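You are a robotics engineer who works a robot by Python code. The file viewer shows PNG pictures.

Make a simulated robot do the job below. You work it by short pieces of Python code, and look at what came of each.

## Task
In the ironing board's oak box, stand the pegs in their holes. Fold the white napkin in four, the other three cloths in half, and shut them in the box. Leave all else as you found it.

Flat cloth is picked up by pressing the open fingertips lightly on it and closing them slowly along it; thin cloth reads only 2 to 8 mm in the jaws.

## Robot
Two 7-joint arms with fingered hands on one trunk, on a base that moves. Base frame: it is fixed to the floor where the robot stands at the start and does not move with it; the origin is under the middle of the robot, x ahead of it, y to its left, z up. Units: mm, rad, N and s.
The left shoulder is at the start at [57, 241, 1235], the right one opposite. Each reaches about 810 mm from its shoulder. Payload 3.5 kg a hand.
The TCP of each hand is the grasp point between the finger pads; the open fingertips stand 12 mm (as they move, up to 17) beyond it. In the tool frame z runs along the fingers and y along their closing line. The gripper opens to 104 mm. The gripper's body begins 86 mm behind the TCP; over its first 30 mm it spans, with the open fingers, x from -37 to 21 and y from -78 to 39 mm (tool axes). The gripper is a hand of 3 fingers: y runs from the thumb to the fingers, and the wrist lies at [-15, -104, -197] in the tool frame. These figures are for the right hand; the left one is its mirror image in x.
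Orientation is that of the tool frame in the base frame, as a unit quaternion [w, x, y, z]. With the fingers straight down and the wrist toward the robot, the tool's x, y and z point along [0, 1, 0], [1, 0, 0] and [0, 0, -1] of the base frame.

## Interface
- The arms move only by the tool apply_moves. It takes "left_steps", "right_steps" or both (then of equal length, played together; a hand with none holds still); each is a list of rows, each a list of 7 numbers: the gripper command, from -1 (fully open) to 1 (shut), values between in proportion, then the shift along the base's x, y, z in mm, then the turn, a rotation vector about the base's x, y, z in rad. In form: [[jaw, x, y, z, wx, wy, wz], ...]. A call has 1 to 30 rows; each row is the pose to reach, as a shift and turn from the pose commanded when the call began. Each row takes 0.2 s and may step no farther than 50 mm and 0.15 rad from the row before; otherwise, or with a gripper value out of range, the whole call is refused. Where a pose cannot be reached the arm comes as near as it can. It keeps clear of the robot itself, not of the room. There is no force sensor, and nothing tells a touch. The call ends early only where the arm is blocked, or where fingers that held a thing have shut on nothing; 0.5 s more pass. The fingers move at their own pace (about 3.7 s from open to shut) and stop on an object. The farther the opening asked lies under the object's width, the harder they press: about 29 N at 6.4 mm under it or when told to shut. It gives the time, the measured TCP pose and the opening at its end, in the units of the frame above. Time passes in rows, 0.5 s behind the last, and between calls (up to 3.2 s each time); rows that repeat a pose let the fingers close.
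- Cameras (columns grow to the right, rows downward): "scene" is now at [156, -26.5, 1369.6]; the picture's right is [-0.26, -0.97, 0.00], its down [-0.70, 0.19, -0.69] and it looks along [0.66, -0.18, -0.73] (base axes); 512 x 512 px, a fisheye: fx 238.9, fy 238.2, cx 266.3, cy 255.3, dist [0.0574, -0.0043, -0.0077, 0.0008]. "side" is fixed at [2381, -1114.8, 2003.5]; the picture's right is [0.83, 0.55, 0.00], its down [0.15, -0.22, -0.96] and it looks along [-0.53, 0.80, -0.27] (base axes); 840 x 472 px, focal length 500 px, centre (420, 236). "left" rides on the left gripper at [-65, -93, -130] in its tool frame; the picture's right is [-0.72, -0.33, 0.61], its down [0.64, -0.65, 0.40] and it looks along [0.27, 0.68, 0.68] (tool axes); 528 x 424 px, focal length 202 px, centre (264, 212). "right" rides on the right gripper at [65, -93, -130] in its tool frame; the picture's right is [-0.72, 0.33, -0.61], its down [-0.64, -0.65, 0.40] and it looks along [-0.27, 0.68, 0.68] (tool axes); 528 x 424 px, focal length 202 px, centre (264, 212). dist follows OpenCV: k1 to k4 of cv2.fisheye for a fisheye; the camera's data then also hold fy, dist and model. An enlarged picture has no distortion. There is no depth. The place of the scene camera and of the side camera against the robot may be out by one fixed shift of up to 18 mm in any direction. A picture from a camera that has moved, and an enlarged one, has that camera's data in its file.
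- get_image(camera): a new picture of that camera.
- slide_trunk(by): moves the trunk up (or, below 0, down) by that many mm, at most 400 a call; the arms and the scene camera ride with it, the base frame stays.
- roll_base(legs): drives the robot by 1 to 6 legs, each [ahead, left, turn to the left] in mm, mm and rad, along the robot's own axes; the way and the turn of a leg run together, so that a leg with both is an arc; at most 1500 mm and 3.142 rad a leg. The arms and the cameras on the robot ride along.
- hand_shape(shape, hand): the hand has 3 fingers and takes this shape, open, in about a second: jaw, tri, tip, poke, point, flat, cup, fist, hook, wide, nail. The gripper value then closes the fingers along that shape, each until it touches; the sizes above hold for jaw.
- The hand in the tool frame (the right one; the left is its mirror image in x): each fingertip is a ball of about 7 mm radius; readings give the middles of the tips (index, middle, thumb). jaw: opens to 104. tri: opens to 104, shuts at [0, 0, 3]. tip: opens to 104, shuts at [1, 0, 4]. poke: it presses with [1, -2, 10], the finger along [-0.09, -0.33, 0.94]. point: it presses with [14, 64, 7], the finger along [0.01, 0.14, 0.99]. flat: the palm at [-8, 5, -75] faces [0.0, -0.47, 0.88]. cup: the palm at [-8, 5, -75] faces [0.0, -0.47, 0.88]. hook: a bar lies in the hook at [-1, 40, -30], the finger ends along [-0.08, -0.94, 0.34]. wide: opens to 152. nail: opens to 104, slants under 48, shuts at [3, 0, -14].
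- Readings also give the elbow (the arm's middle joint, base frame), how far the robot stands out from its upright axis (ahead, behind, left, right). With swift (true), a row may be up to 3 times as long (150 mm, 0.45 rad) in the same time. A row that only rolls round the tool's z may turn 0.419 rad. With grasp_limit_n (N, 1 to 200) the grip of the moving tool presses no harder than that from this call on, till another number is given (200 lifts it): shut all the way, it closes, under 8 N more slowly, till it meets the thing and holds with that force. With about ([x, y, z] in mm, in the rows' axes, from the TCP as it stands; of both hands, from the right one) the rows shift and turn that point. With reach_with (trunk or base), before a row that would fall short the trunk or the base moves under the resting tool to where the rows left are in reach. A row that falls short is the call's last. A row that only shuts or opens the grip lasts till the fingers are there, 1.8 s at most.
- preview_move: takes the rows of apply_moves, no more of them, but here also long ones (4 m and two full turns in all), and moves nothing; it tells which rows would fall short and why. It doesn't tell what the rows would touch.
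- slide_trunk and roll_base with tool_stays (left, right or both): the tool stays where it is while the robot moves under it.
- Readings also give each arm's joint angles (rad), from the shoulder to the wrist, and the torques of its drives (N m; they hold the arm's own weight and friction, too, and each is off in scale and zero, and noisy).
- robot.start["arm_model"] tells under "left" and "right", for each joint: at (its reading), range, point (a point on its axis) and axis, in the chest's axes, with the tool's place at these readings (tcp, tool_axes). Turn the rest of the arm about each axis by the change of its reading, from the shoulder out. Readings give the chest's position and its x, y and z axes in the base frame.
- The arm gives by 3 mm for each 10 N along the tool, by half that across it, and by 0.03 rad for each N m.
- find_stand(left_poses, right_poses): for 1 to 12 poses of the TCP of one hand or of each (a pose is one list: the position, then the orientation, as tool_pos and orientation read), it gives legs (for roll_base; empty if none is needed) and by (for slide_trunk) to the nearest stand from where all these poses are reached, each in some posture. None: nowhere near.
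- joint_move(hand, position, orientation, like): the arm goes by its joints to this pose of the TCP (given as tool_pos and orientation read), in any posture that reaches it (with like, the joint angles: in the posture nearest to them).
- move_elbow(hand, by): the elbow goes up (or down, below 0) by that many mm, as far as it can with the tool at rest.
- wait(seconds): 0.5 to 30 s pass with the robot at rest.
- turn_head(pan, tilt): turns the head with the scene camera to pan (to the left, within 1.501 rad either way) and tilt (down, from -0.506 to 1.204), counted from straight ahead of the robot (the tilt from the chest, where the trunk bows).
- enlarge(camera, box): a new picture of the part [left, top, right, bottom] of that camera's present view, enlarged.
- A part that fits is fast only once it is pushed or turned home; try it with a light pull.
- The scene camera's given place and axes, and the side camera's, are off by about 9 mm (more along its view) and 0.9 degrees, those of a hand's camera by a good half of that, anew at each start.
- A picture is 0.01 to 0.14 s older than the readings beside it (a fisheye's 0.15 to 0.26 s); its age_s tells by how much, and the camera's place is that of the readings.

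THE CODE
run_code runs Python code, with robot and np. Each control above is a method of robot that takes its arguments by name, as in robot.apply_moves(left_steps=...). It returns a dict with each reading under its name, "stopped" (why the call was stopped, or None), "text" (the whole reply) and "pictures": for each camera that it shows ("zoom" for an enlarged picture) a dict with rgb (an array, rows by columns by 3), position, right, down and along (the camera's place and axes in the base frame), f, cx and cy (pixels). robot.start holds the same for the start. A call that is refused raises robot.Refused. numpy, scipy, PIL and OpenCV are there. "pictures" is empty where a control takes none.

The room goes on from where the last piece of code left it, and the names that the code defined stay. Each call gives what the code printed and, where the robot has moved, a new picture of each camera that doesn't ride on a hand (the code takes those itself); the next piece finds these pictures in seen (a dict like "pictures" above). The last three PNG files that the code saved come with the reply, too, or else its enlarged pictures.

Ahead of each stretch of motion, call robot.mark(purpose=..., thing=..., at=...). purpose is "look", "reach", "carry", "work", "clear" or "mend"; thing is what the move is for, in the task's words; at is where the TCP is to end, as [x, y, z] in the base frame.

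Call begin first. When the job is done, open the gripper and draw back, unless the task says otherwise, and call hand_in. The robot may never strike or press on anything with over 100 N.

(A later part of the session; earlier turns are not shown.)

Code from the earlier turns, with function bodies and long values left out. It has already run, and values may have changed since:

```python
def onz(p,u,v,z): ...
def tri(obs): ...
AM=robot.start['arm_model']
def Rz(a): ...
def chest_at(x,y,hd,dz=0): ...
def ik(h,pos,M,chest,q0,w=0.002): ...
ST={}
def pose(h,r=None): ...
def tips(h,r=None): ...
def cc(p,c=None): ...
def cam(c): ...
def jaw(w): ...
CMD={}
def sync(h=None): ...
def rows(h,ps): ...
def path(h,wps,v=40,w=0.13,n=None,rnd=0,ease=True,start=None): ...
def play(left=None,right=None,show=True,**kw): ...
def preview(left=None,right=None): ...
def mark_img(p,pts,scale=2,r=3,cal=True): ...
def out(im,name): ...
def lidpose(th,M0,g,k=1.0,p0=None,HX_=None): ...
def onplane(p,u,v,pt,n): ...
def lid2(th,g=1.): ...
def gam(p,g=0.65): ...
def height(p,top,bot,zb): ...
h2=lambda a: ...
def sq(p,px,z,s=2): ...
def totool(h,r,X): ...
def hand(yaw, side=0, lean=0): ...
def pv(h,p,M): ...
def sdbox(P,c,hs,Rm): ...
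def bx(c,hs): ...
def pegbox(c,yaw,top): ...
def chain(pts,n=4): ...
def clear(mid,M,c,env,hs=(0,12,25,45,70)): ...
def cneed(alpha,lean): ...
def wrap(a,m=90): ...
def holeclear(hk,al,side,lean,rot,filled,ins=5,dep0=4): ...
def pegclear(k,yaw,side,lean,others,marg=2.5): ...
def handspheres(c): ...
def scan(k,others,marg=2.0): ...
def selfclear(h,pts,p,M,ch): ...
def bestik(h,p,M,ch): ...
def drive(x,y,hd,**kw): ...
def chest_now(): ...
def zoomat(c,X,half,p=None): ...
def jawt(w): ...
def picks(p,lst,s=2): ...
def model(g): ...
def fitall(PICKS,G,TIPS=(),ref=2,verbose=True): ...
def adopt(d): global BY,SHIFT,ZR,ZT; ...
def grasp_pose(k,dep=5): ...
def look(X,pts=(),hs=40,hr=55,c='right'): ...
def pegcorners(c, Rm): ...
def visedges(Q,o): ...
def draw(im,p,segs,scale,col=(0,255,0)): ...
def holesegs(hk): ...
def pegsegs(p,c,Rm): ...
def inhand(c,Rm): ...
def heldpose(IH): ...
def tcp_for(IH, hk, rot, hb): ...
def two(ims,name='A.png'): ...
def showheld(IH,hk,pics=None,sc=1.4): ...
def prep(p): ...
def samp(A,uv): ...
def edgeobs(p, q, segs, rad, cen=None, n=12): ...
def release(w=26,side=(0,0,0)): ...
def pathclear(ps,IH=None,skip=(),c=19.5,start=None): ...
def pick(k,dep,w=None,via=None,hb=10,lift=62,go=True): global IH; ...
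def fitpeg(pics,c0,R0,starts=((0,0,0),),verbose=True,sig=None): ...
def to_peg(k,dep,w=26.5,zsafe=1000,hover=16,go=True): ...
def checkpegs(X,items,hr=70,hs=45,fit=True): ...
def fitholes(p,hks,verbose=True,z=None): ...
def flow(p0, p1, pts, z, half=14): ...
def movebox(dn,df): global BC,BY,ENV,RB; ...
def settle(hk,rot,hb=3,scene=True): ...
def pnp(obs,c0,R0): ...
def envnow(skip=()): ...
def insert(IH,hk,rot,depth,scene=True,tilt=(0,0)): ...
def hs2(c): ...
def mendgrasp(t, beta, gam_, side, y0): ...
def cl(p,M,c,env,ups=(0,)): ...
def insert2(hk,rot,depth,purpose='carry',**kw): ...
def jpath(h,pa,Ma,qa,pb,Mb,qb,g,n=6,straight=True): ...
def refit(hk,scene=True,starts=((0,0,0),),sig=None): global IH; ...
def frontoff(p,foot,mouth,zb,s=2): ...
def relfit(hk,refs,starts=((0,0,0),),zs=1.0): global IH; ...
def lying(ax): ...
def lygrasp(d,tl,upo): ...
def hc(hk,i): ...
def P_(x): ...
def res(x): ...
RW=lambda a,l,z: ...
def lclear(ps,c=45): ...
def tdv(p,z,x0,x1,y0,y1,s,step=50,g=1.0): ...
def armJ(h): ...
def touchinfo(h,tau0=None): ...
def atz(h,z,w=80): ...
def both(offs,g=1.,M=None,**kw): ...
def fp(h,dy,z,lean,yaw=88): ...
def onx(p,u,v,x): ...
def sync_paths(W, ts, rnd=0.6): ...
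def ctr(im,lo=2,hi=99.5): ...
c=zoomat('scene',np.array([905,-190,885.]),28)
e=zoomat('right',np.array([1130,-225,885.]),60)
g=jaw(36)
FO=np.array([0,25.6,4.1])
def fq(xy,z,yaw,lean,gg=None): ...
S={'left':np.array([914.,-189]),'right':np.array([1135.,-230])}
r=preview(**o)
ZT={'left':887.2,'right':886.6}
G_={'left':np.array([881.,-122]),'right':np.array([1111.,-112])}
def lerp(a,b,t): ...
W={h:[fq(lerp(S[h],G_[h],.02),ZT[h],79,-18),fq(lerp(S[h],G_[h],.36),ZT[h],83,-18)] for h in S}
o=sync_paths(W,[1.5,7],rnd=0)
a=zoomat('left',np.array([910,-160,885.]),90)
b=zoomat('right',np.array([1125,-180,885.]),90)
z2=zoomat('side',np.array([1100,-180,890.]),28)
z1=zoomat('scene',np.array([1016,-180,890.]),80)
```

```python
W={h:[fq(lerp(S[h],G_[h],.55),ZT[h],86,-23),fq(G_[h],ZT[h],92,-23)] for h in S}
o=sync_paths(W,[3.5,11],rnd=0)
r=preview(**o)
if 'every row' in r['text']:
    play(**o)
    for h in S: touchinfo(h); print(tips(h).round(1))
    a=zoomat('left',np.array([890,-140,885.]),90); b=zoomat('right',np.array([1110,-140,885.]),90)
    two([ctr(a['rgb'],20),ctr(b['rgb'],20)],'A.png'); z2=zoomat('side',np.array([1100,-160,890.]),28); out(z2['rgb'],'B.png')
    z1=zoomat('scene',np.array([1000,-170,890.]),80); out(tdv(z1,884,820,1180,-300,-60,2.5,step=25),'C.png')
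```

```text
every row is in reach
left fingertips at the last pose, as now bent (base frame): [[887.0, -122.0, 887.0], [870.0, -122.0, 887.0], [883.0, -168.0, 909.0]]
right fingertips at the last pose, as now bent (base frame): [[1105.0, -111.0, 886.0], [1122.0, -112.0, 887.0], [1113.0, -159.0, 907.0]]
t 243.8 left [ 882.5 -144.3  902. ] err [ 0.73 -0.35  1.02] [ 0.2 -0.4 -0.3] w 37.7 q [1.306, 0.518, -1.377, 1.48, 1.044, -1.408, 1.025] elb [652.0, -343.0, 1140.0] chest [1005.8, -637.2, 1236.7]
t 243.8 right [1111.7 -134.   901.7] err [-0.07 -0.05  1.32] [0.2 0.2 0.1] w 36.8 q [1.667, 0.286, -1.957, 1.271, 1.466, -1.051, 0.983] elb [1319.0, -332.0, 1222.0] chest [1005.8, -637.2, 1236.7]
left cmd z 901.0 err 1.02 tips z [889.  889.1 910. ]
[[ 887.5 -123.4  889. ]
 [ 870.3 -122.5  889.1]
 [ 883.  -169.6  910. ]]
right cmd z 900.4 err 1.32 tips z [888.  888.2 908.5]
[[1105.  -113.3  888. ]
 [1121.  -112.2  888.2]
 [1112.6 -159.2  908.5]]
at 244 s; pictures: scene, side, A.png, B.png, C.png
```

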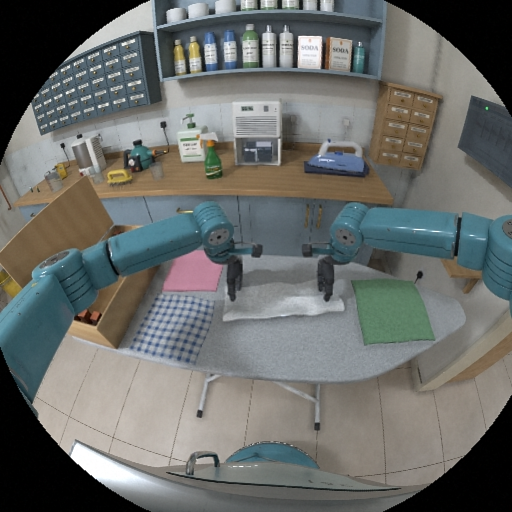

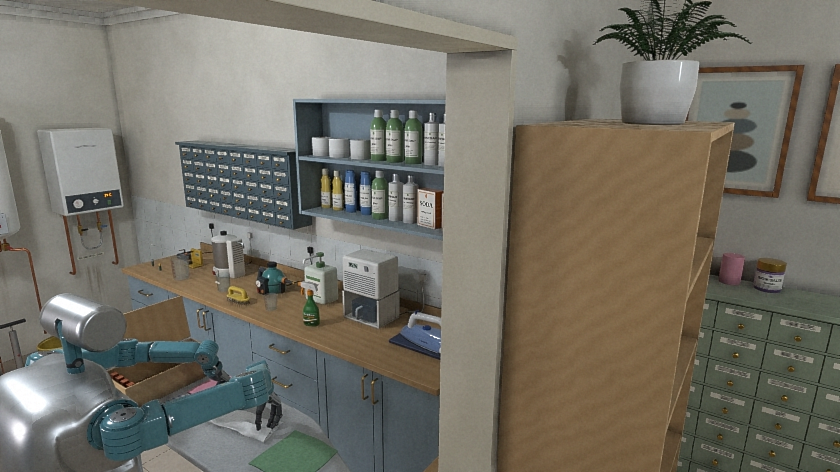

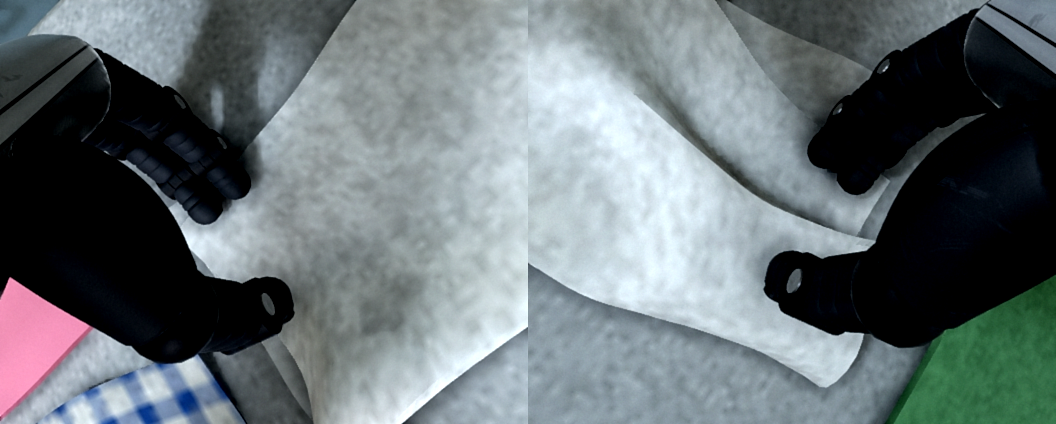

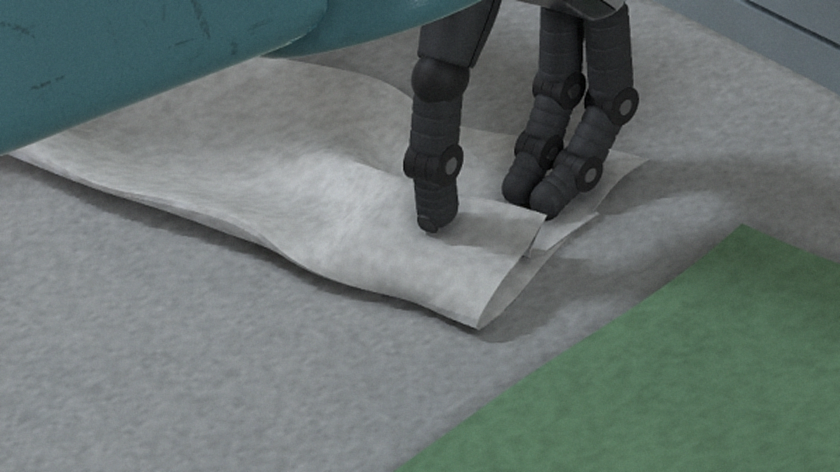

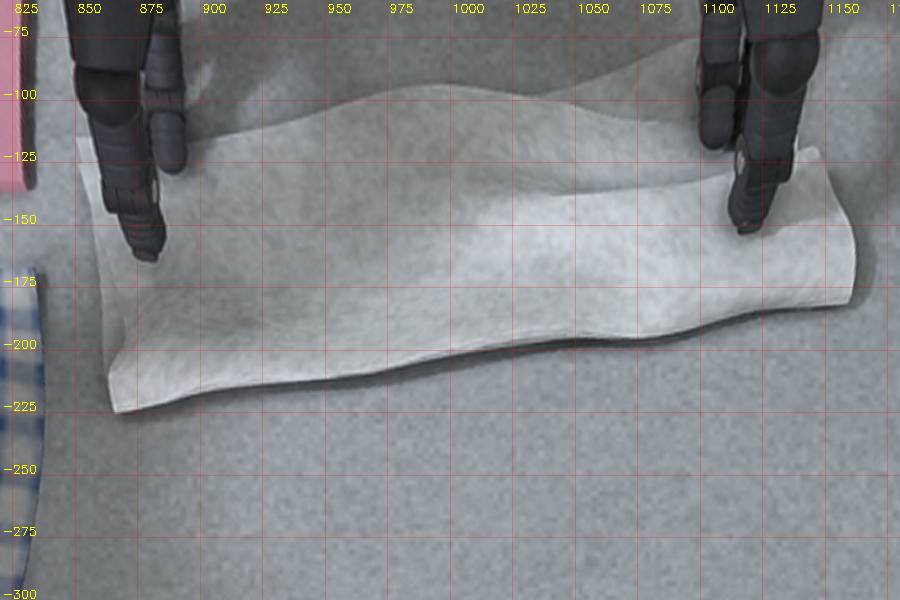

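```python
print('bottom R',onz(cc(z2),650,160,882),'top R',onz(cc(z2),598,213,883),tri([(cc(z2),598,213),(cc(b),889-528,180)]))
print('fold R',tri([(cc(z2),479,329),(cc(b),825-528,387)]))
print('bottom edge',onz(cc(b),725-528,3,881),onz(cc(b),866-528,67,881))
print('top edge',onz(cc(b),720-528,5,883),onz(cc(b),790-528,102,883),onz(cc(b),815-528,125,883))
c=zoomat('scene',np.array([870,-165,885.]),28); d=zoomat('scene',np.array([1120,-130,885.]),28)
two([ctr(c['rgb'],20),ctr(d['rgb'],20)],'A.png')
e=zoomat('side',np.array([1135,-130,890.]),14); out(e['rgb'],'B.png')
```

```text
bottom R [1130.98  -66.02  882.  ] top R [1141.19 -103.5   883.  ] (array([1139.14, -101.85,  881.14]), array([0.03, 0.03]))
fold R (array([1160.63, -181.46,  885.17]), array([0.24, 0.24]))
bottom edge [1039.86  -95.23  881.  ] [1100.38  -70.75  881.  ]
top edge [1039.15  -98.14  883.  ] [1083.38 -107.42  883.  ] [1097.21 -107.32  883.  ]
at 244 s; pictures: A.png, B.png
```

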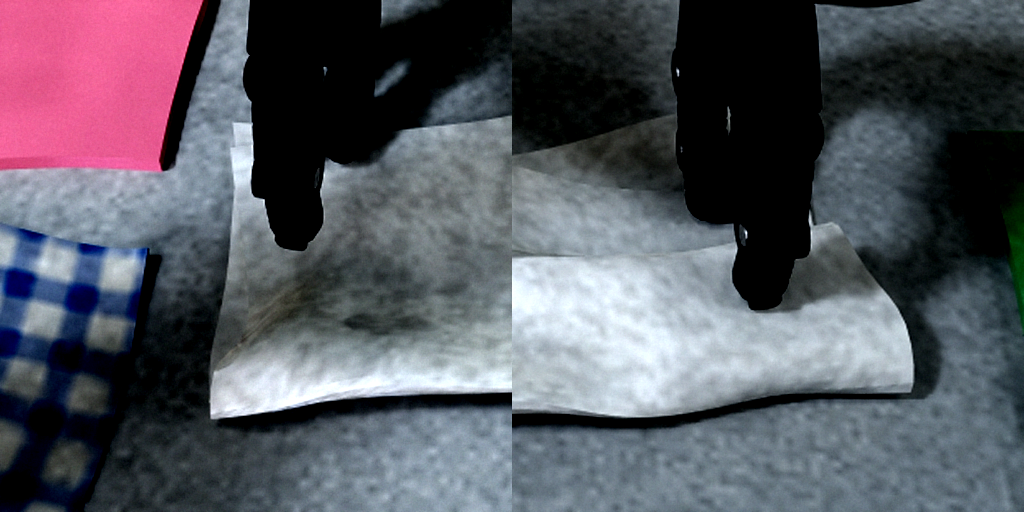

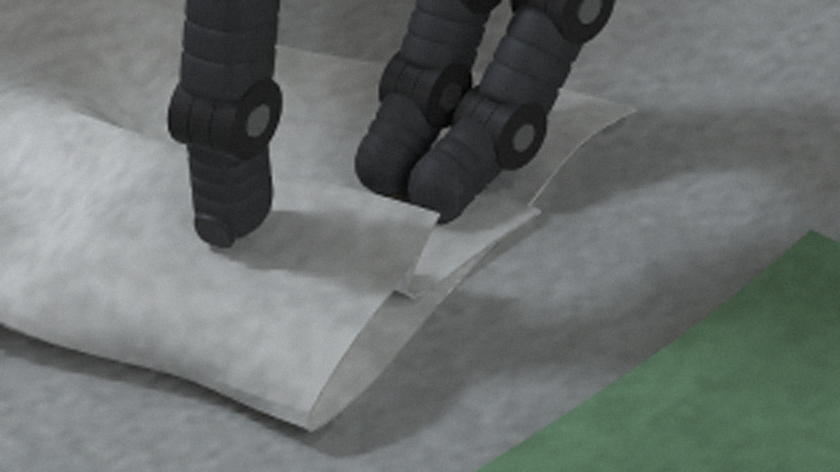

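```python
def FOw(w): return np.array([0,w/2+7.6,4.2])
def TOw(w): return np.array([0,-(w/2+7.7),2.9])
def fw(xy,z,yaw,lean,w):
    M=hand(yaw,0,lean); return [np.r_[xy,z]-M@FOw(w),M,jaw(w)]
def tw(xy,z,yaw,lean,w):
    M=hand(yaw,0,lean); return [np.r_[xy,z]-M@TOw(w),M,jaw(w)]
A=fw(G_['right'],ZT['right'],102,1.2,52); th=(A[0]+A[1]@TOw(52)); print(th)
B=tw(th[:2],th[2],102,0.8,88)
W={'right':[fw(G_['right'],ZT['right'],99,-12,52),A],'left':[fq(G_['left']+[0,3],ZT['left'],92,-23),fq(G_['left']+[-1,6],ZT['left'],93,-23)]}
o=sync_paths(W,[4,9],rnd=0)
r=preview(**o)
if 'every row' in r['text']:
    robot.mark(purpose='work',thing='white napkin',at=[float(v) for v in B[0]])
    play(**o); touchinfo('right'); print(tips('right').round(1))
    play(right=path('right',[B],n=8,ease=False))
    for h in S: touchinfo(h); print(tips(h).round(1))
    a=zoomat('left',np.array([890,-140,885.]),90); b=zoomat('right',np.array([1110,-120,885.]),100)
    two([ctr(a['rgb'],20),ctr(b['rgb'],20)],'A.png'); z2=zoomat('side',np.array([1110,-130,890.]),22); out(z2['rgb'],'B.png')
    z1=zoomat('scene',np.array([1000,-150,890.]),80); out(tdv(z1,884,820,1180,-260,-20,2.5,step=25),'C.png')
```

```text
[1125.   -177.84  886.49]
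every row is in reach
left fingertips at the last pose, as now bent (base frame): [[886.0, -116.0, 887.0], [869.0, -116.0, 887.0], [882.0, -162.0, 909.0]]
right fingertips at the last pose, as now bent (base frame): [[1107.0, -121.0, 886.0], [1124.0, -118.0, 886.0], [1123.0, -170.0, 886.0]]
t 246.3 left [ 881.6 -137.8  901.8] err [0.45 0.13 0.82] [ 0.4 -0.2 -0.1] w 38.2 q [1.306, 0.504, -1.375, 1.445, 1.04, -1.407, 1.025] elb [656.0, -341.0, 1141.0] chest [1005.8, -637.6, 1237.6]
t 246.3 right [1117.7 -144.6  891.7] err [-0.3   0.34  1.6 ] [ 0.2 -0.1  0.1] w 36.8 q [1.67, 0.485, -2.072, 1.742, 0.695, -0.862, 1.491] elb [1376.0, -353.0, 1220.0] chest [1005.8, -637.6, 1237.6]
right cmd z 890.1 err 1.60 tips z [888.6 889.2 889.2]
[[1106.9 -119.8  888.6]
 [1123.2 -117.1  889.2]
 [1121.  -164.3  889.2]]
t 248.6 right [1114.6 -127.9  890.8] err [ 0.34 -0.58  0.69] [ 0.  -0.1 -0.1] w 89.5 q [1.667, 0.449, -2.065, 1.655, 0.757, -0.826, 1.433] elb [1366.0, -349.0, 1220.0] chest [1005.9, -637.6, 1237.6]
left cmd z 901.0 err 1.32 tips z [889.4 889.5 910.2]
[[ 886.2 -116.6  889.4]
 [ 869.1 -116.1  889.5]
 [ 882.7 -163.   910.2]]
right cmd z 890.1 err 0.69 tips z [887.6 886.9 888.2]
[[1098.2  -79.6  887.6]
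 [1114.5  -75.8  886.9]
 [1126.5 -184.2  888.2]]
at 249 s; pictures: scene, side, A.png, B.png, C.png
```

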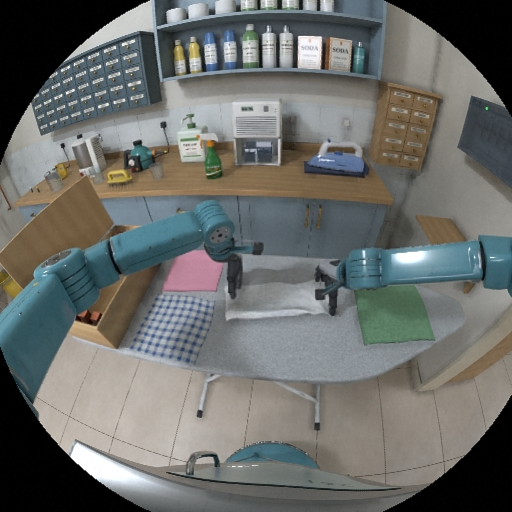

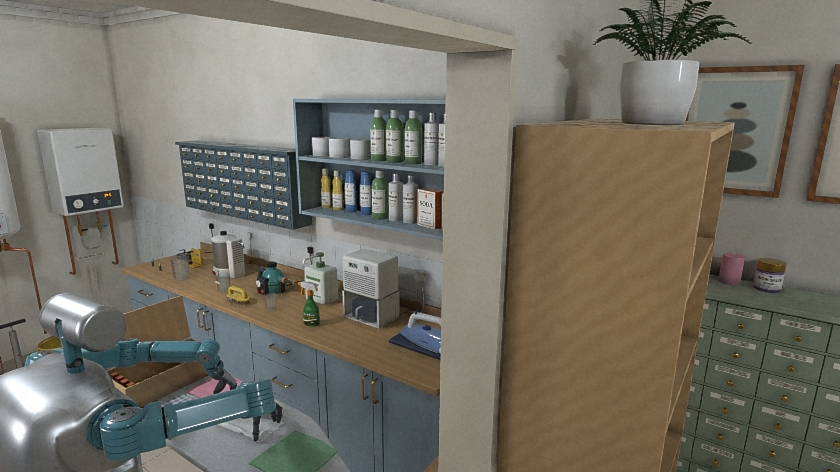

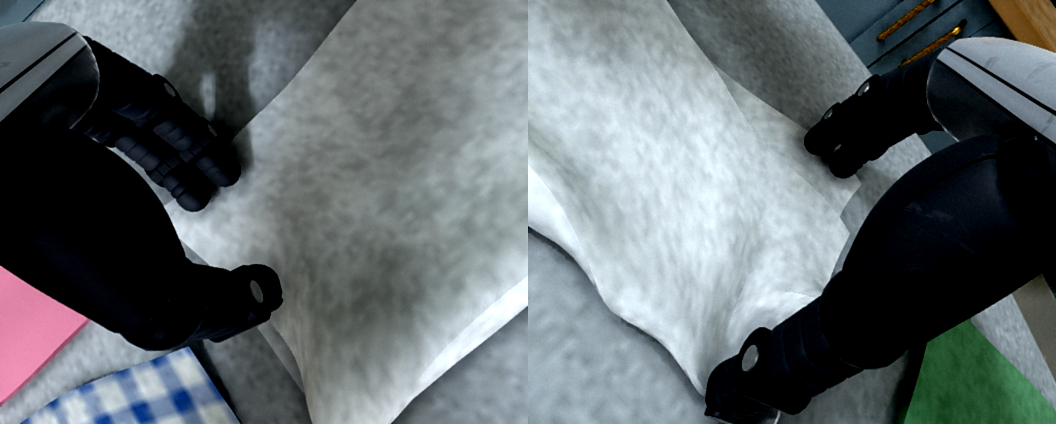

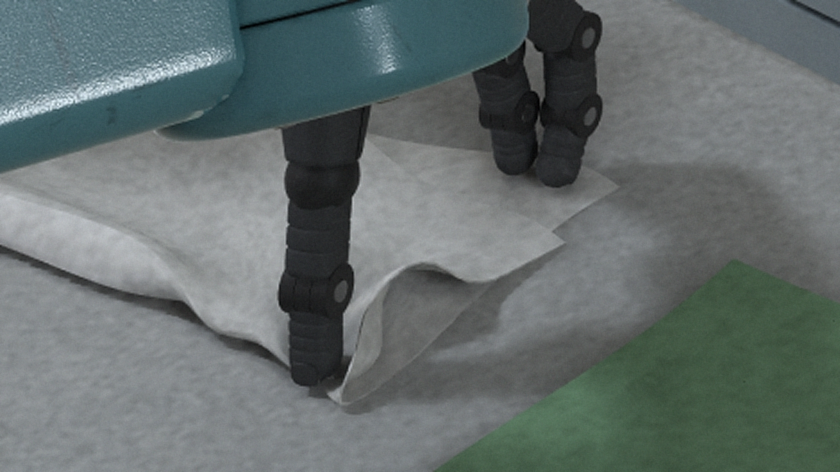

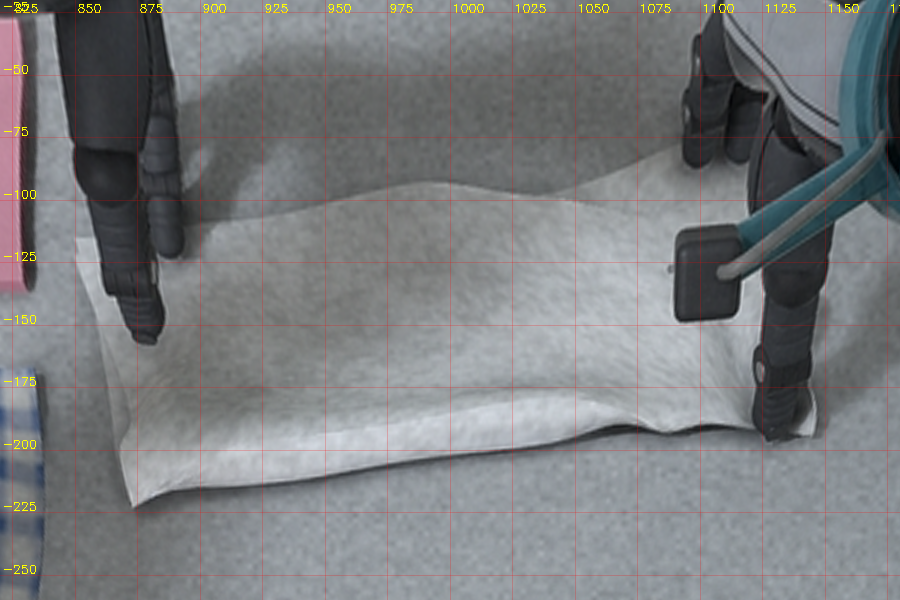

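```python
print([round(x[2],3) for x in o['right']])
print('bottom R',tri([(cc(z2),620,186),(cc(b),861-528,184)]),'top R',tri([(cc(z2),565,243),(cc(b),850-528,233)]))
print('fold R',onz(cc(z2),345,404,882))
print('top edge',onz(cc(b),720-528,73,882),onz(cc(b),780-528,155,882),onz(cc(b),820-528,200,882))
print(ST['text'])
```

```text
[0.277, 0.192, 0.1, 0.008, 0.0, 0.0, 0.0, 0.0, 0.0]
bottom R (array([1132.68,  -66.84,  879.59]), array([0.4, 0.4])) top R (array([1140.48,  -97.24,  879.93]), array([0.1, 0.1]))
fold R [1147.04 -191.96  882.  ]
top edge [1046.46  -96.56  882.  ] [1090.73 -101.06  882.  ] [1118.2  -100.18  882.  ]
time: 248.6
left_tool_pos: [881.7, -137.7, 902.3]
left_orientation: [0.007, -0.024, 0.98, -0.196]
left_grip_width: 37.0
left_shape: jaw
left_fingertips: [[-5.5, 24.2, 3.9], [11.6, 25.4, 3.2], [0.2, -26.4, 2.4]]
left_joint angles: [1.307, 0.504, -1.375, 1.445, 1.04, -1.407, 1.025]
left_joint torques: [12.85, 1.74, 4.36, 0.89, -0.57, 0.03, -0.08]
left_elbow: [656.0, -341.0, 1141.0]
right_tool_pos: [1114.6, -127.9, 890.8]
right_orientation: [0.0, -0.104, 0.995, 0.007]
right_grip_width: 89.5
right_shape: jaw
right_fingertips: [[6.1, 50.6, 3.9], [-10.7, 50.9, 4.6], [0.0, -57.6, 1.8]]
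right_joint angles: [1.667, 0.449, -2.065, 1.655, 0.757, -0.826, 1.433]
right_joint torques: [12.54, -0.08, 4.34, -1.92, -0.17, 0.14, 0.18]
right_elbow: [1366.0, -349.0, 1220.0]
right joints allow a turn about the tool's z of: [1.92, -0.524]
trunk travel left (down, up): [-332.0, 422.0]
robot x, y, heading: [1003.6, -671.3, 1.532]
stands out: [630.0, 240.0, 430.0, 420.0]
chest position: [1005.9, -637.6, 1237.6]
chest axes: [[0.0405, 0.9939, -0.1026], [-0.9992, 0.0407, 0.0002], [0.0044, 0.1025, 0.9947]]
head pan, tilt: [0.101, 0.752]
at 249 s; pictures: none, as the robot has not moved
```

```python
p0=np.array([1114.,-109]); p1=p0+[-7,29]
W={'right':[[CMD['right'][0]+[0,-4,16],hand(101,0,-6),jaw(88)],fw(p0,897,99,-16,88),fw(p0,886.7,99,-16,88)]}
o=sync_paths(W,[2.5,5.5,9],rnd=.35)
r=preview(**o)
if 'every row' in r['text']:
    robot.mark(purpose='mend',thing='white napkin',at=[float(v) for v in fw(p1,886.7,102,-16,88)[0]])
    play(**o); e=touchinfo('right'); print(tips('right').round(1))
    b=zoomat('right',np.array([1110,-110,885.]),70); z2=zoomat('side',np.array([1110,-130,890.]),22)
    out(ctr(b['rgb'],20),'A.png'); out(z2['rgb'],'B.png')
```

```text
every row is in reach
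right fingertips at the last pose, as now bent (base frame): [[1108.0, -110.0, 887.0], [1125.0, -107.0, 887.0], [1130.0, -212.0, 918.0]]
t 250.7 right [1121.6 -156.7  905.8] err [0.02 0.15 0.84] [0.1 0.1 0. ] w 87.6 q [1.758, 0.396, -2.068, 1.559, 1.293, -0.913, 1.121] elb [1351.0, -342.0, 1246.0] chest [1005.9, -637.5, 1237.6]
right cmd z 905.0 err 0.84 tips z [888.2 888.4 917.2]
[[1108.1 -110.7  888.2]
 [1125.1 -108.6  888.4]
 [1129.1 -207.2  917.2]]
at 251 s; pictures: scene, side, A.png, B.png
```

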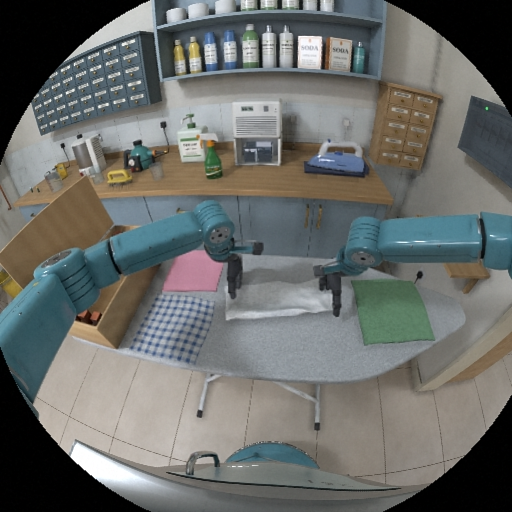

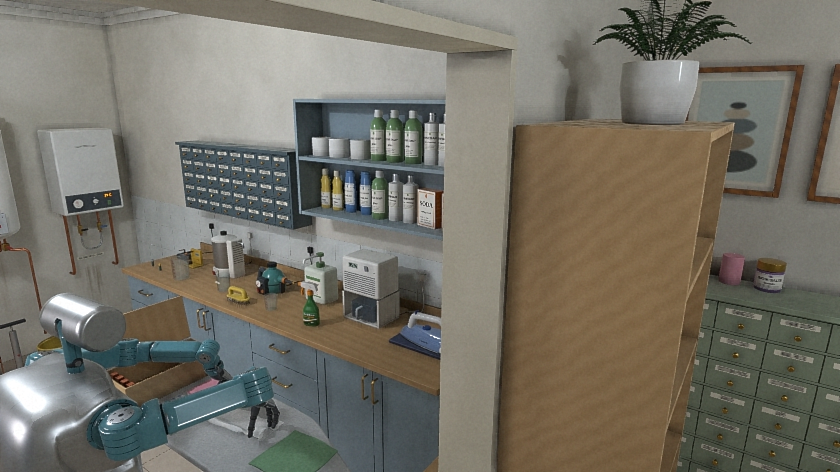

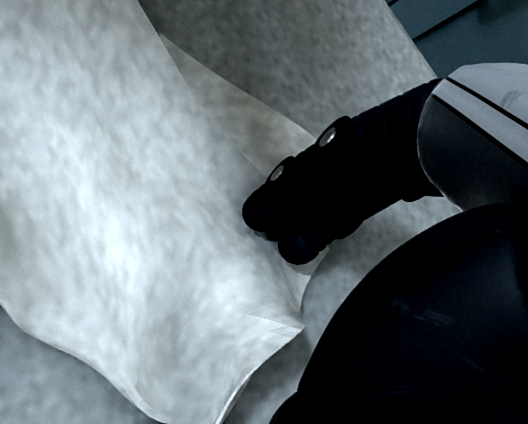

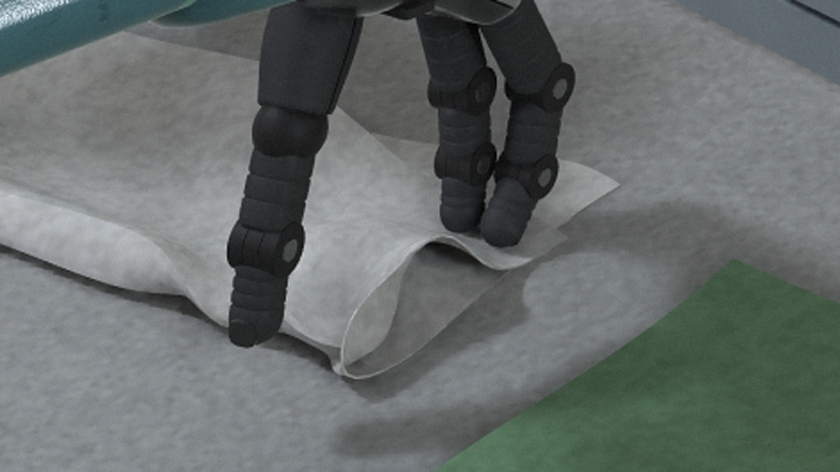

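```python
play(right=path('right',[fw(p1,886.9,102,-16,88)],n=6)); touchinfo('right'); print(tips('right').round(1))
b=zoomat('right',np.array([1110,-100,885.]),80); z2=zoomat('side',np.array([1110,-120,890.]),22)
out(ctr(b['rgb'],20),'A.png'); out(z2['rgb'],'B.png')
z1=zoomat('scene',np.array([1000,-150,890.]),80); out(tdv(z1,884,820,1180,-260,-20,2.5,step=25),'C.png')
```

```text
t 252.4 right [1117.1 -127.4  905.7] err [ 0.03 -0.02  0.54] [ 0.5  0.1 -0.3] w 88.1 q [1.73, 0.337, -2.054, 1.395, 1.381, -0.878, 0.951] elb [1334.0, -337.0, 1240.0] chest [1005.8, -637.8, 1238.6]
right cmd z 905.2 err 0.54 tips z [888.4 888.1 916.7]
[[1101.5  -81.9  888.4]
 [1117.9  -76.8  888.1]
 [1127.  -177.5  916.7]]
at 253 s; pictures: scene, side, A.png, B.png, C.png
```

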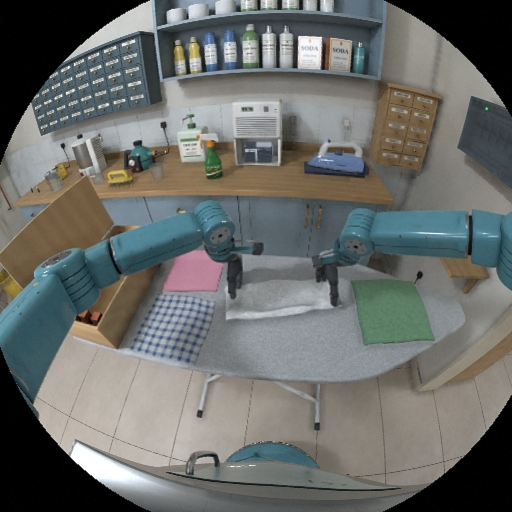

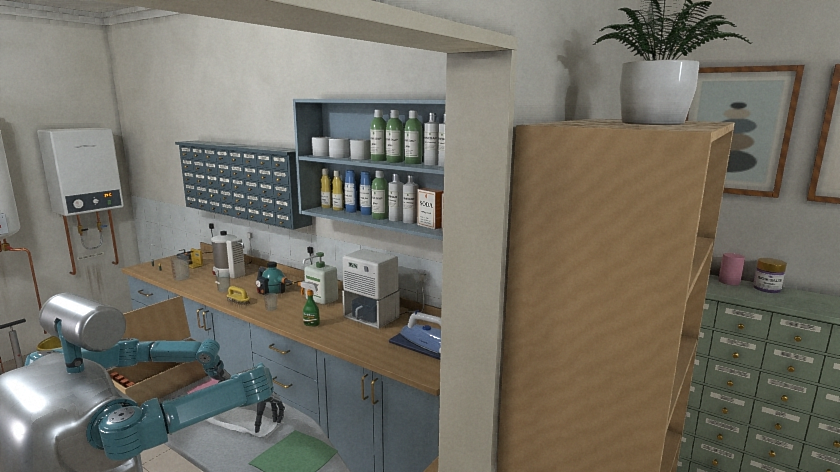

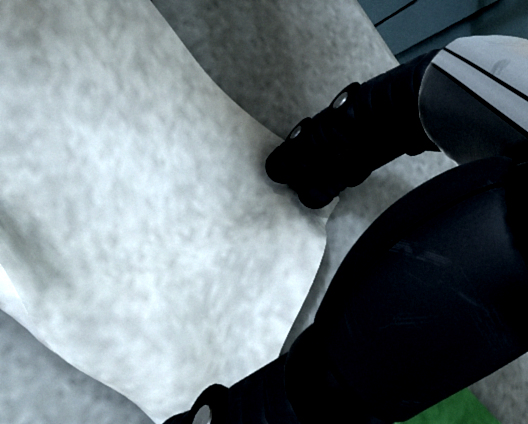

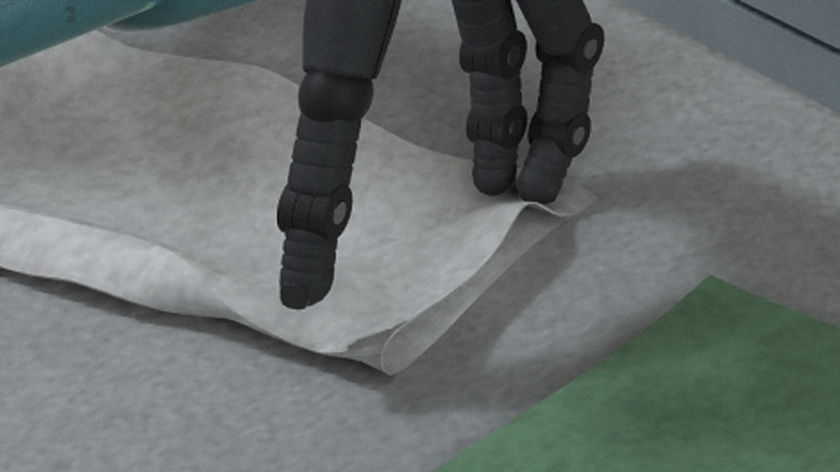

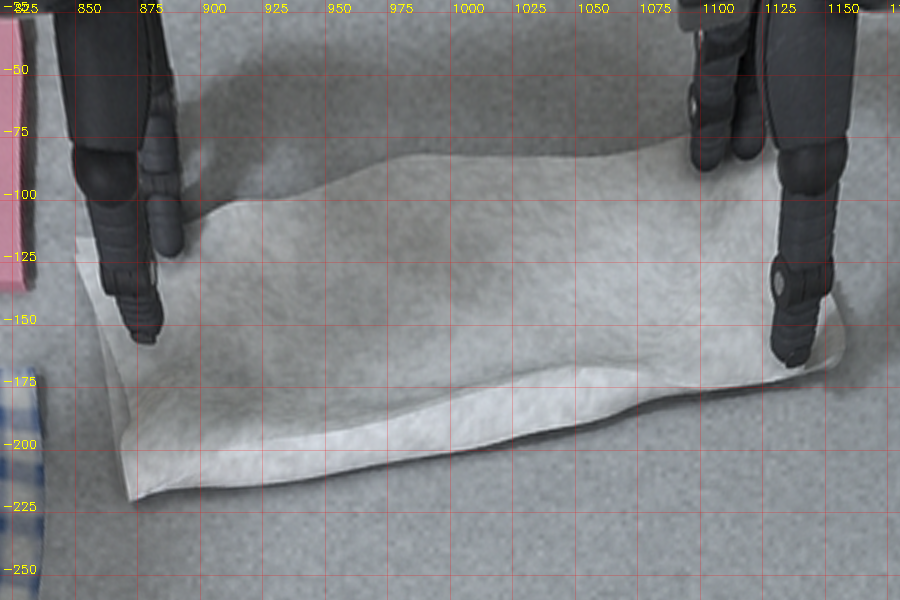

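```python
print({k:robot.start[k] for k in robot.start if k.startswith('left') and k!='left_fingertips'})
print(lid2(99.3))
```

```text
{'left_tool_pos': [467.3, 28.3, 1180.8], 'left_orientation': [0.0, 0.707, 0.707, 0.001], 'left_grip_width': 103.7, 'left_shape': 'jaw', 'left_joint angles': [1.958, 0.346, -1.398, 1.873, 1.255, -1.712, 1.473], 'left_joint torques': [13.06, 0.4, 5.93, -1.09, -0.62, 0.1, -0.07], 'left_elbow': [338.0, 316.0, 1322.0]}
[array([ 385.45, -145.51, 1143.85]), array([[ 0.12,  0.03,  0.99],
       [-0.  ,  1.  , -0.03],
       [-0.99,  0.  ,  0.12]]), 1.0]
at 253 s; pictures: none, as the robot has not moved
```

```python
x0,y0,h0=ST['robot x, y, heading']
def rel(a,l,z,st=None):
    x,y,h=st or ST['robot x, y, heading']; return np.array([x,y,0])+Rz(h)@np.array([a,l,z])
PK=rel(500,300,1265); MK=hand(88,0,12)
q,e,er,pts=ik('left',PK,MK,chest_now(),np.array(ST['left_joint angles'])); print(PK,q,e,er); print(pts.round(0))
NC=np.array([1003.3,-145.]); M2=hand(10.5,0,0.8)
q,e,er,pts=ik('right',np.r_[NC,889],M2,chest_now(),np.array(ST['right_joint angles'])); print(q,e,er); print(pts.round(0)); print(AM['right']['range'])
gl=CMD['left'][2]
W={'left':[[CMD['left'][0]+[0,0,35],hand(93,0,-18),gl],[np.array([820,-165,1090.]),hand(90,0,-3),gl],[PK,MK,gl],[PK,MK,gl],[PK,MK,gl]],
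   'right':[[CMD['right'][0]+[0,0,30],hand(100,0,-12),jaw(80)],[np.array([1085,-135,965.]),hand(70,0,-3),jaw(49)],[np.r_[NC+[20,3],955],hand(28,0,0),jaw(49)],[np.r_[NC,935],M2,jaw(49)],[np.r_[NC,915],M2,jaw(49)]]}
o=sync_paths(W,[3,9,16,20,23],rnd=.6)
r=preview(**o)
```

```text
[ 723.22 -159.94 1265.  ] [ 1.75  1.06 -0.93  1.96  1.21 -1.64  0.78] 0.0009380483430903762 5.311279047624119e-06
[[ 833. -611. 1237.]
 [ 766. -608. 1237.]
 [ 689. -561. 1240.]
 [ 522. -431. 1266.]
 [ 568. -376. 1326.]
 [ 703. -302. 1436.]
 [ 704. -261. 1400.]]
[ 1.34 -0.4  -1.57  0.55  0.81 -1.8   2.31] 5.743904720289912 0.03211681117245926
[[1180. -625. 1237.]
 [1247. -628. 1237.]
 [1215. -548. 1209.]
 [1113. -371. 1149.]
 [1060. -298. 1124.]
 [ 910. -188. 1088.]
 [ 942. -181. 1044.]]
[[-1.15192, 2.96706], [-0.40143, 2.56563], [-2.56563, 2.56563], [0.03491, 2.51327], [-2.86234, 2.86234], [-2.00713, 2.00713], [-3.00197, 3.00197]]
right hand would fall short: row 21, 22, 23 (row 21: joint 2 at its end (1 is at the shoulder); short by 6.0 mm and 0.017 rad; the last pose is in reach with the trunk moved by -150.0 mm; with reach_with the robot looks for a place from which the rows are in reach)
left fingertips at the last pose, as now bent (base frame): [[730.0, -134.0, 1266.0], [713.0, -134.0, 1266.0], [722.0, -184.0, 1257.0]]
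right fingertips at the last pose, as now bent (base frame): [[1052.0, -129.0, 911.0], [1057.0, -146.0, 911.0], [952.0, -154.0, 911.0]]
at 253 s; pictures: scene, side
```

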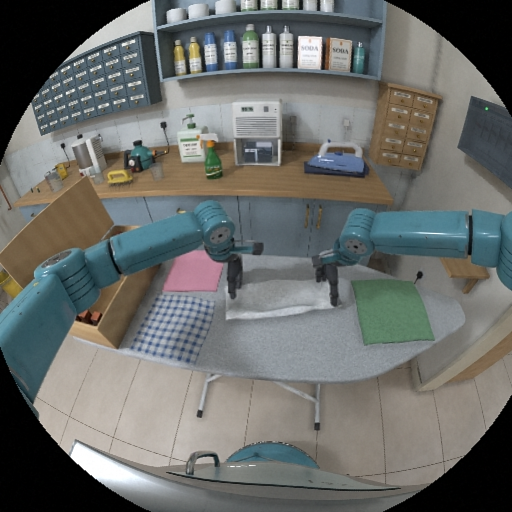

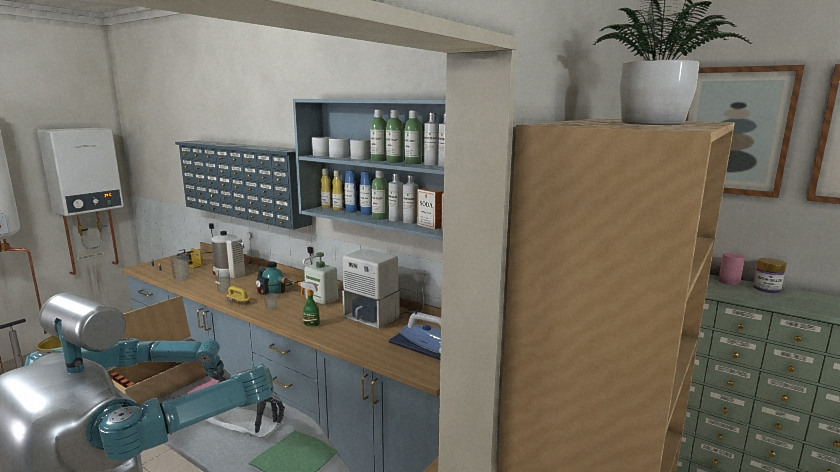

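```python
stand=(835,-662,1.532)
q,e,er,pts=ik('right',np.r_[NC,889],M2,chest_at(*stand),np.array(ST['right_joint angles'])); print(q,e,er)
sh=np.array([x0-stand[0],y0-stand[1]])
W={'left':[[CMD['left'][0]+[0,0,35],hand(93,0,-18),gl],[np.array([820,-165,1090.]),hand(90,0,-3),gl],[PK,MK,gl]],
   'right':[[CMD['right'][0]+[0,0,30],hand(100,0,-12),jaw(80)],[np.array([1145,-142,955.]),hand(66,0,-3),jaw(49)],[np.r_[NC+sh,958],M2,jaw(49)]]}
o=sync_paths(W,[3,9,18],rnd=.6)
r=preview(**o)
if 'every row' in r['text']:
    robot.mark(purpose='reach',thing='white napkin',at=[float(NC[0]),float(NC[1]),890.])
    play(**o)
    print(ST['left_elbow'])
    drive(*stand)
    print(ST['robot x, y, heading'],pose('right')[0],pose('left')[0])
    z2=zoomat('side',np.array([1010,-140,890.]),40); out(z2['rgb'],'B.png')
    z1=zoomat('scene',np.array([1000,-150,890.]),75); out(tdv(z1,884,820,1180,-260,-20,2.5,step=25),'C.png')
    b=cam('right'); out(b['rgb'],'A.png')
```

```text
[ 1.73  0.1  -2.21  1.33  1.43 -1.53  2.61] 0.0010072309013132894 9.439733491003694e-06
every row is in reach
left fingertips at the last pose, as now bent (base frame): [[730.0, -134.0, 1266.0], [713.0, -134.0, 1266.0], [722.0, -184.0, 1257.0]]
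right fingertips at the last pose, as now bent (base frame): [[1221.0, -139.0, 954.0], [1225.0, -155.0, 954.0], [1121.0, -163.0, 954.0]]
t 256.7 left [ 723.2 -159.5 1264.3] err [-0.02  0.44 -0.7 ] [-0.2 -0.4  0. ] w 37.5 q [1.801, 1.075, -0.998, 1.962, 1.239, -1.613, 0.792] elb [519.0, -435.0, 1271.0] chest [1005.8, -636.6, 1237.3]
t 256.7 right [1172.2 -153.9  957.7] err [ 0.3  0.3 -0.3] [-0.1 -0.  -0.1] w 49.5 q [1.787, 0.185, -2.021, 1.403, 1.388, -1.717, 2.552] elb [1289.0, -327.0, 1257.0] chest [1005.8, -636.6, 1237.3]
[519.0, -435.0, 1271.0]
t 258.6 stopped None base [831.8, -665.1, 1.532]
  left [554.3, -149.8, 1264.4] [0.004, 0.017, 0.995, 0.103] w 37.5 q [1.801, 1.073, -0.998, 1.96, 1.239, -1.613, 0.791] elb [350.0, -425.0, 1271.0]
  right [1003.2, -144.0, 957.5] [0.005, 0.639, 0.769, 0.005] w 49.5 q [1.787, 0.185, -2.021, 1.403, 1.388, -1.717, 2.552] elb [1120.0, -317.0, 1257.0]
[831.8, -665.1, 1.532] [1003.2 -144.   957.5] [ 554.3 -149.8 1264.4]
at 259 s; pictures: scene, side, B.png, C.png, A.png
```

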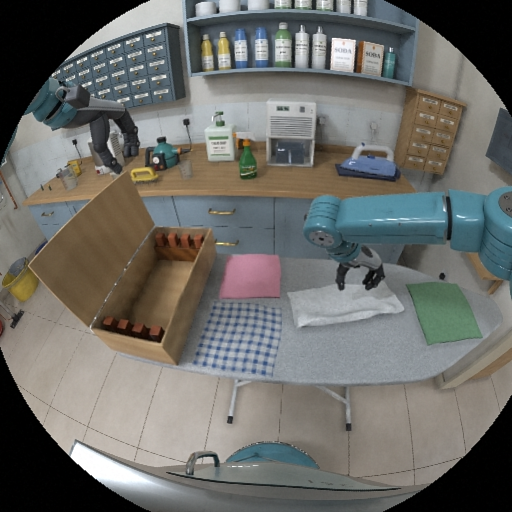

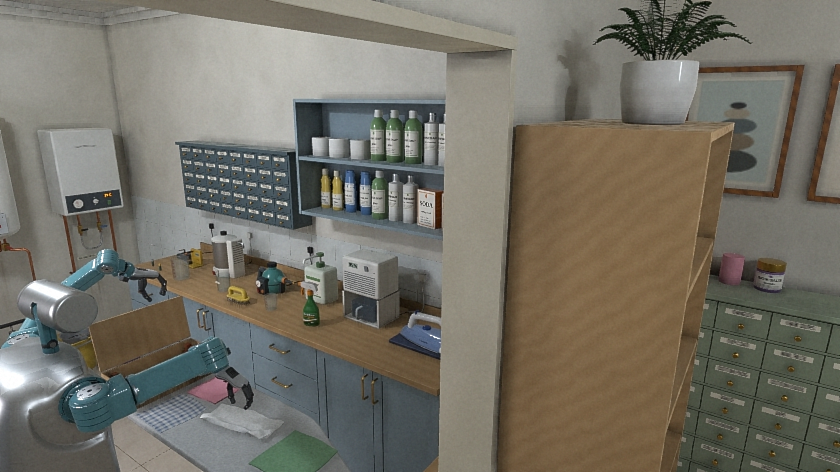

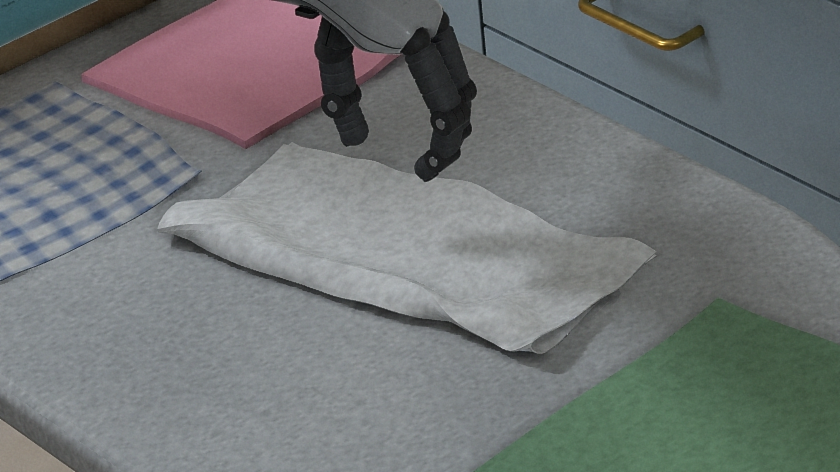

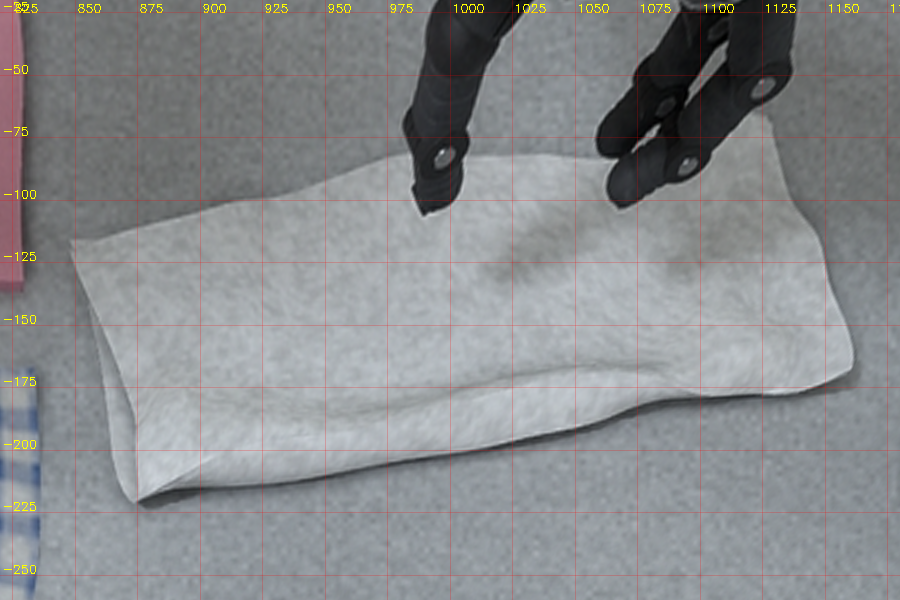

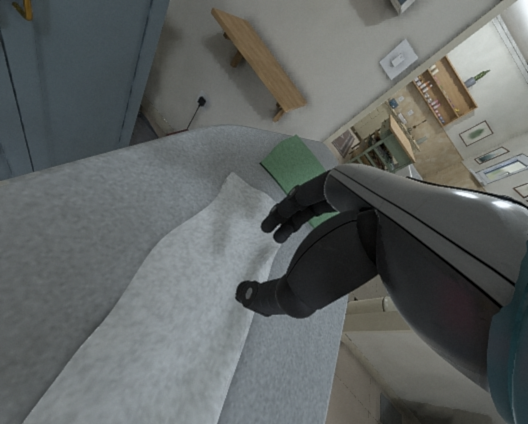

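```python
NC=np.array([1003.5,-146.]); M2=hand(12,0,0.8); g=jaw(49)
o=path('right',[[np.r_[NC,905],M2,g],[np.r_[NC,889.0],M2,g]],v=13,n=8)
r=preview(right=o)
if 'every row' in r['text']:
    play(right=o); touchinfo('right'); print(tips('right').round(1))
    z2=zoomat('side',np.array([1010,-140,890.]),30); out(z2['rgb'],'B.png')
    b=zoomat('right',np.array([1003,-130,885.]),110); out(b['rgb'],'A.png')
```

```text
every row is in reach
right fingertips at the last pose, as now bent (base frame): [[1033.0, -134.0, 886.0], [1037.0, -150.0, 886.0], [972.0, -153.0, 886.0]]
t 260.5 right [1002.8 -145.7  891.7] err [-0.7  0.3  2.7] [-0.1  0.1  0. ] w 49.7 q [1.651, 0.155, -2.061, 1.33, 1.286, -1.628, 2.56] elb [1110.9, -316.0, 1215.0] chest [836.0, -627.6, 1237.4]
right cmd z 889.0 err 2.70 tips z [887.9 887.8 889. ]
[[1032.9 -132.4  887.9]
 [1036.1 -149.3  887.8]
 [ 971.6 -152.8  889. ]]
at 261 s; pictures: scene, side, B.png, A.png
```

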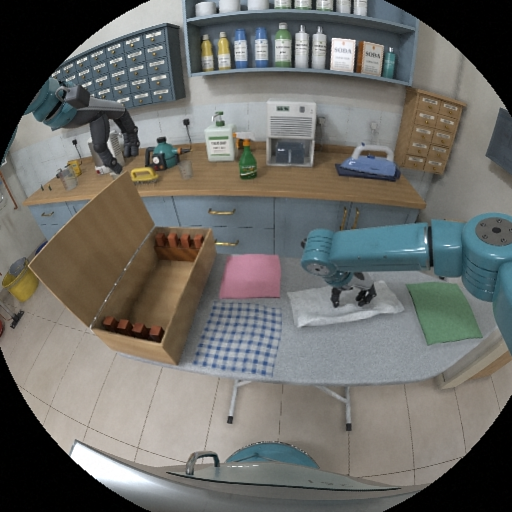

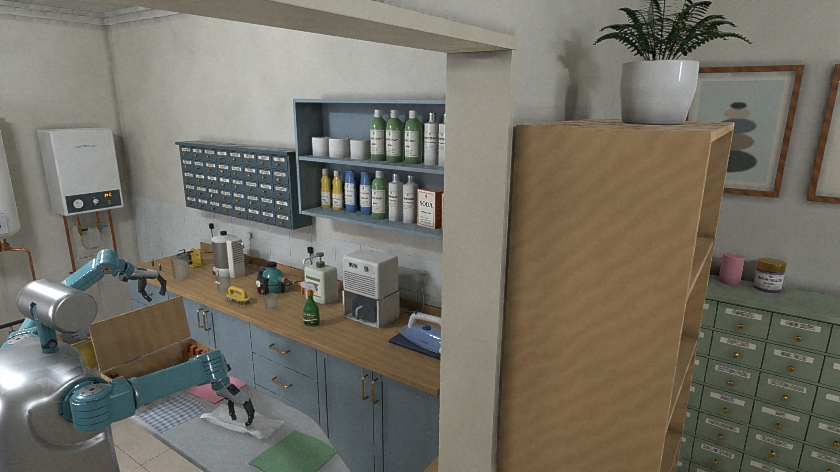

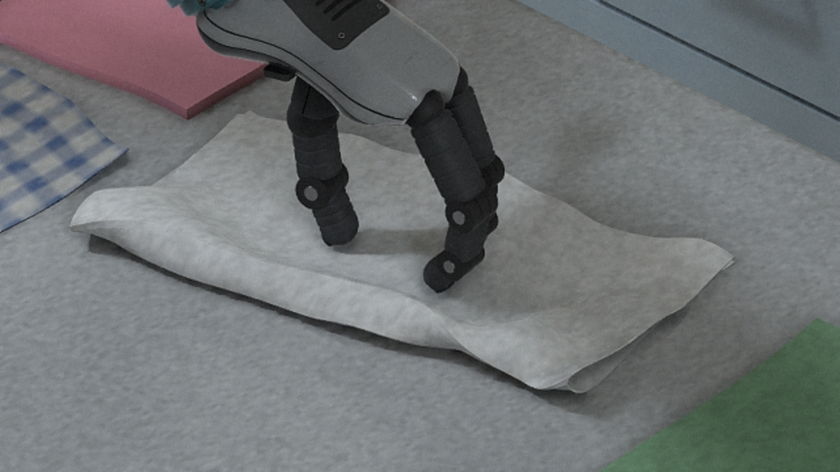

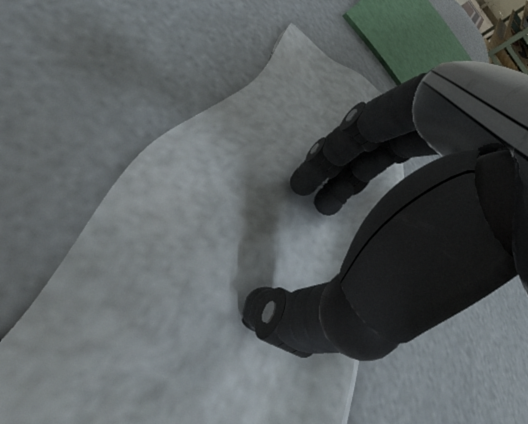

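```python
o=[[np.r_[NC,888.2],M2,jaw(46)],[np.r_[NC,888.0],M2,jaw(40)],[np.r_[NC,887.8],M2,jaw(35)],[np.r_[NC,887.6],M2,jaw(30)],[np.r_[NC,887.4],M2,jaw(25)],[np.r_[NC,887.3],M2,jaw(22)]]
play(right=o,grasp_limit_n=30); touchinfo('right'); print(tips('right').round(1))
z2=zoomat('side',np.array([1010,-140,890.]),30); out(z2['rgb'],'B.png')
b=zoomat('right',np.array([1003,-130,885.]),110); out(b['rgb'],'A.png')
z1=zoomat('scene',np.array([1000,-150,890.]),65); out(z1['rgb'],'C.png')
```

```text
t 263.7 right [1003.9 -145.2  891.6] err [0.4 0.8 4.3] [ 0.2 -0.2 -0.2] w 19.3 q [1.649, 0.155, -2.063, 1.33, 1.283, -1.632, 2.567] elb [1111.0, -316.0, 1214.0] chest [836.2, -627.5, 1237.4]
right cmd z 887.3 err 4.30 tips z [888.2 887.7 889.2]
[[1020.4 -135.9  888.2]
 [1023.7 -152.3  887.7]
 [ 989.  -148.5  889.2]]
at 264 s; pictures: scene, side, B.png, A.png, C.png
```

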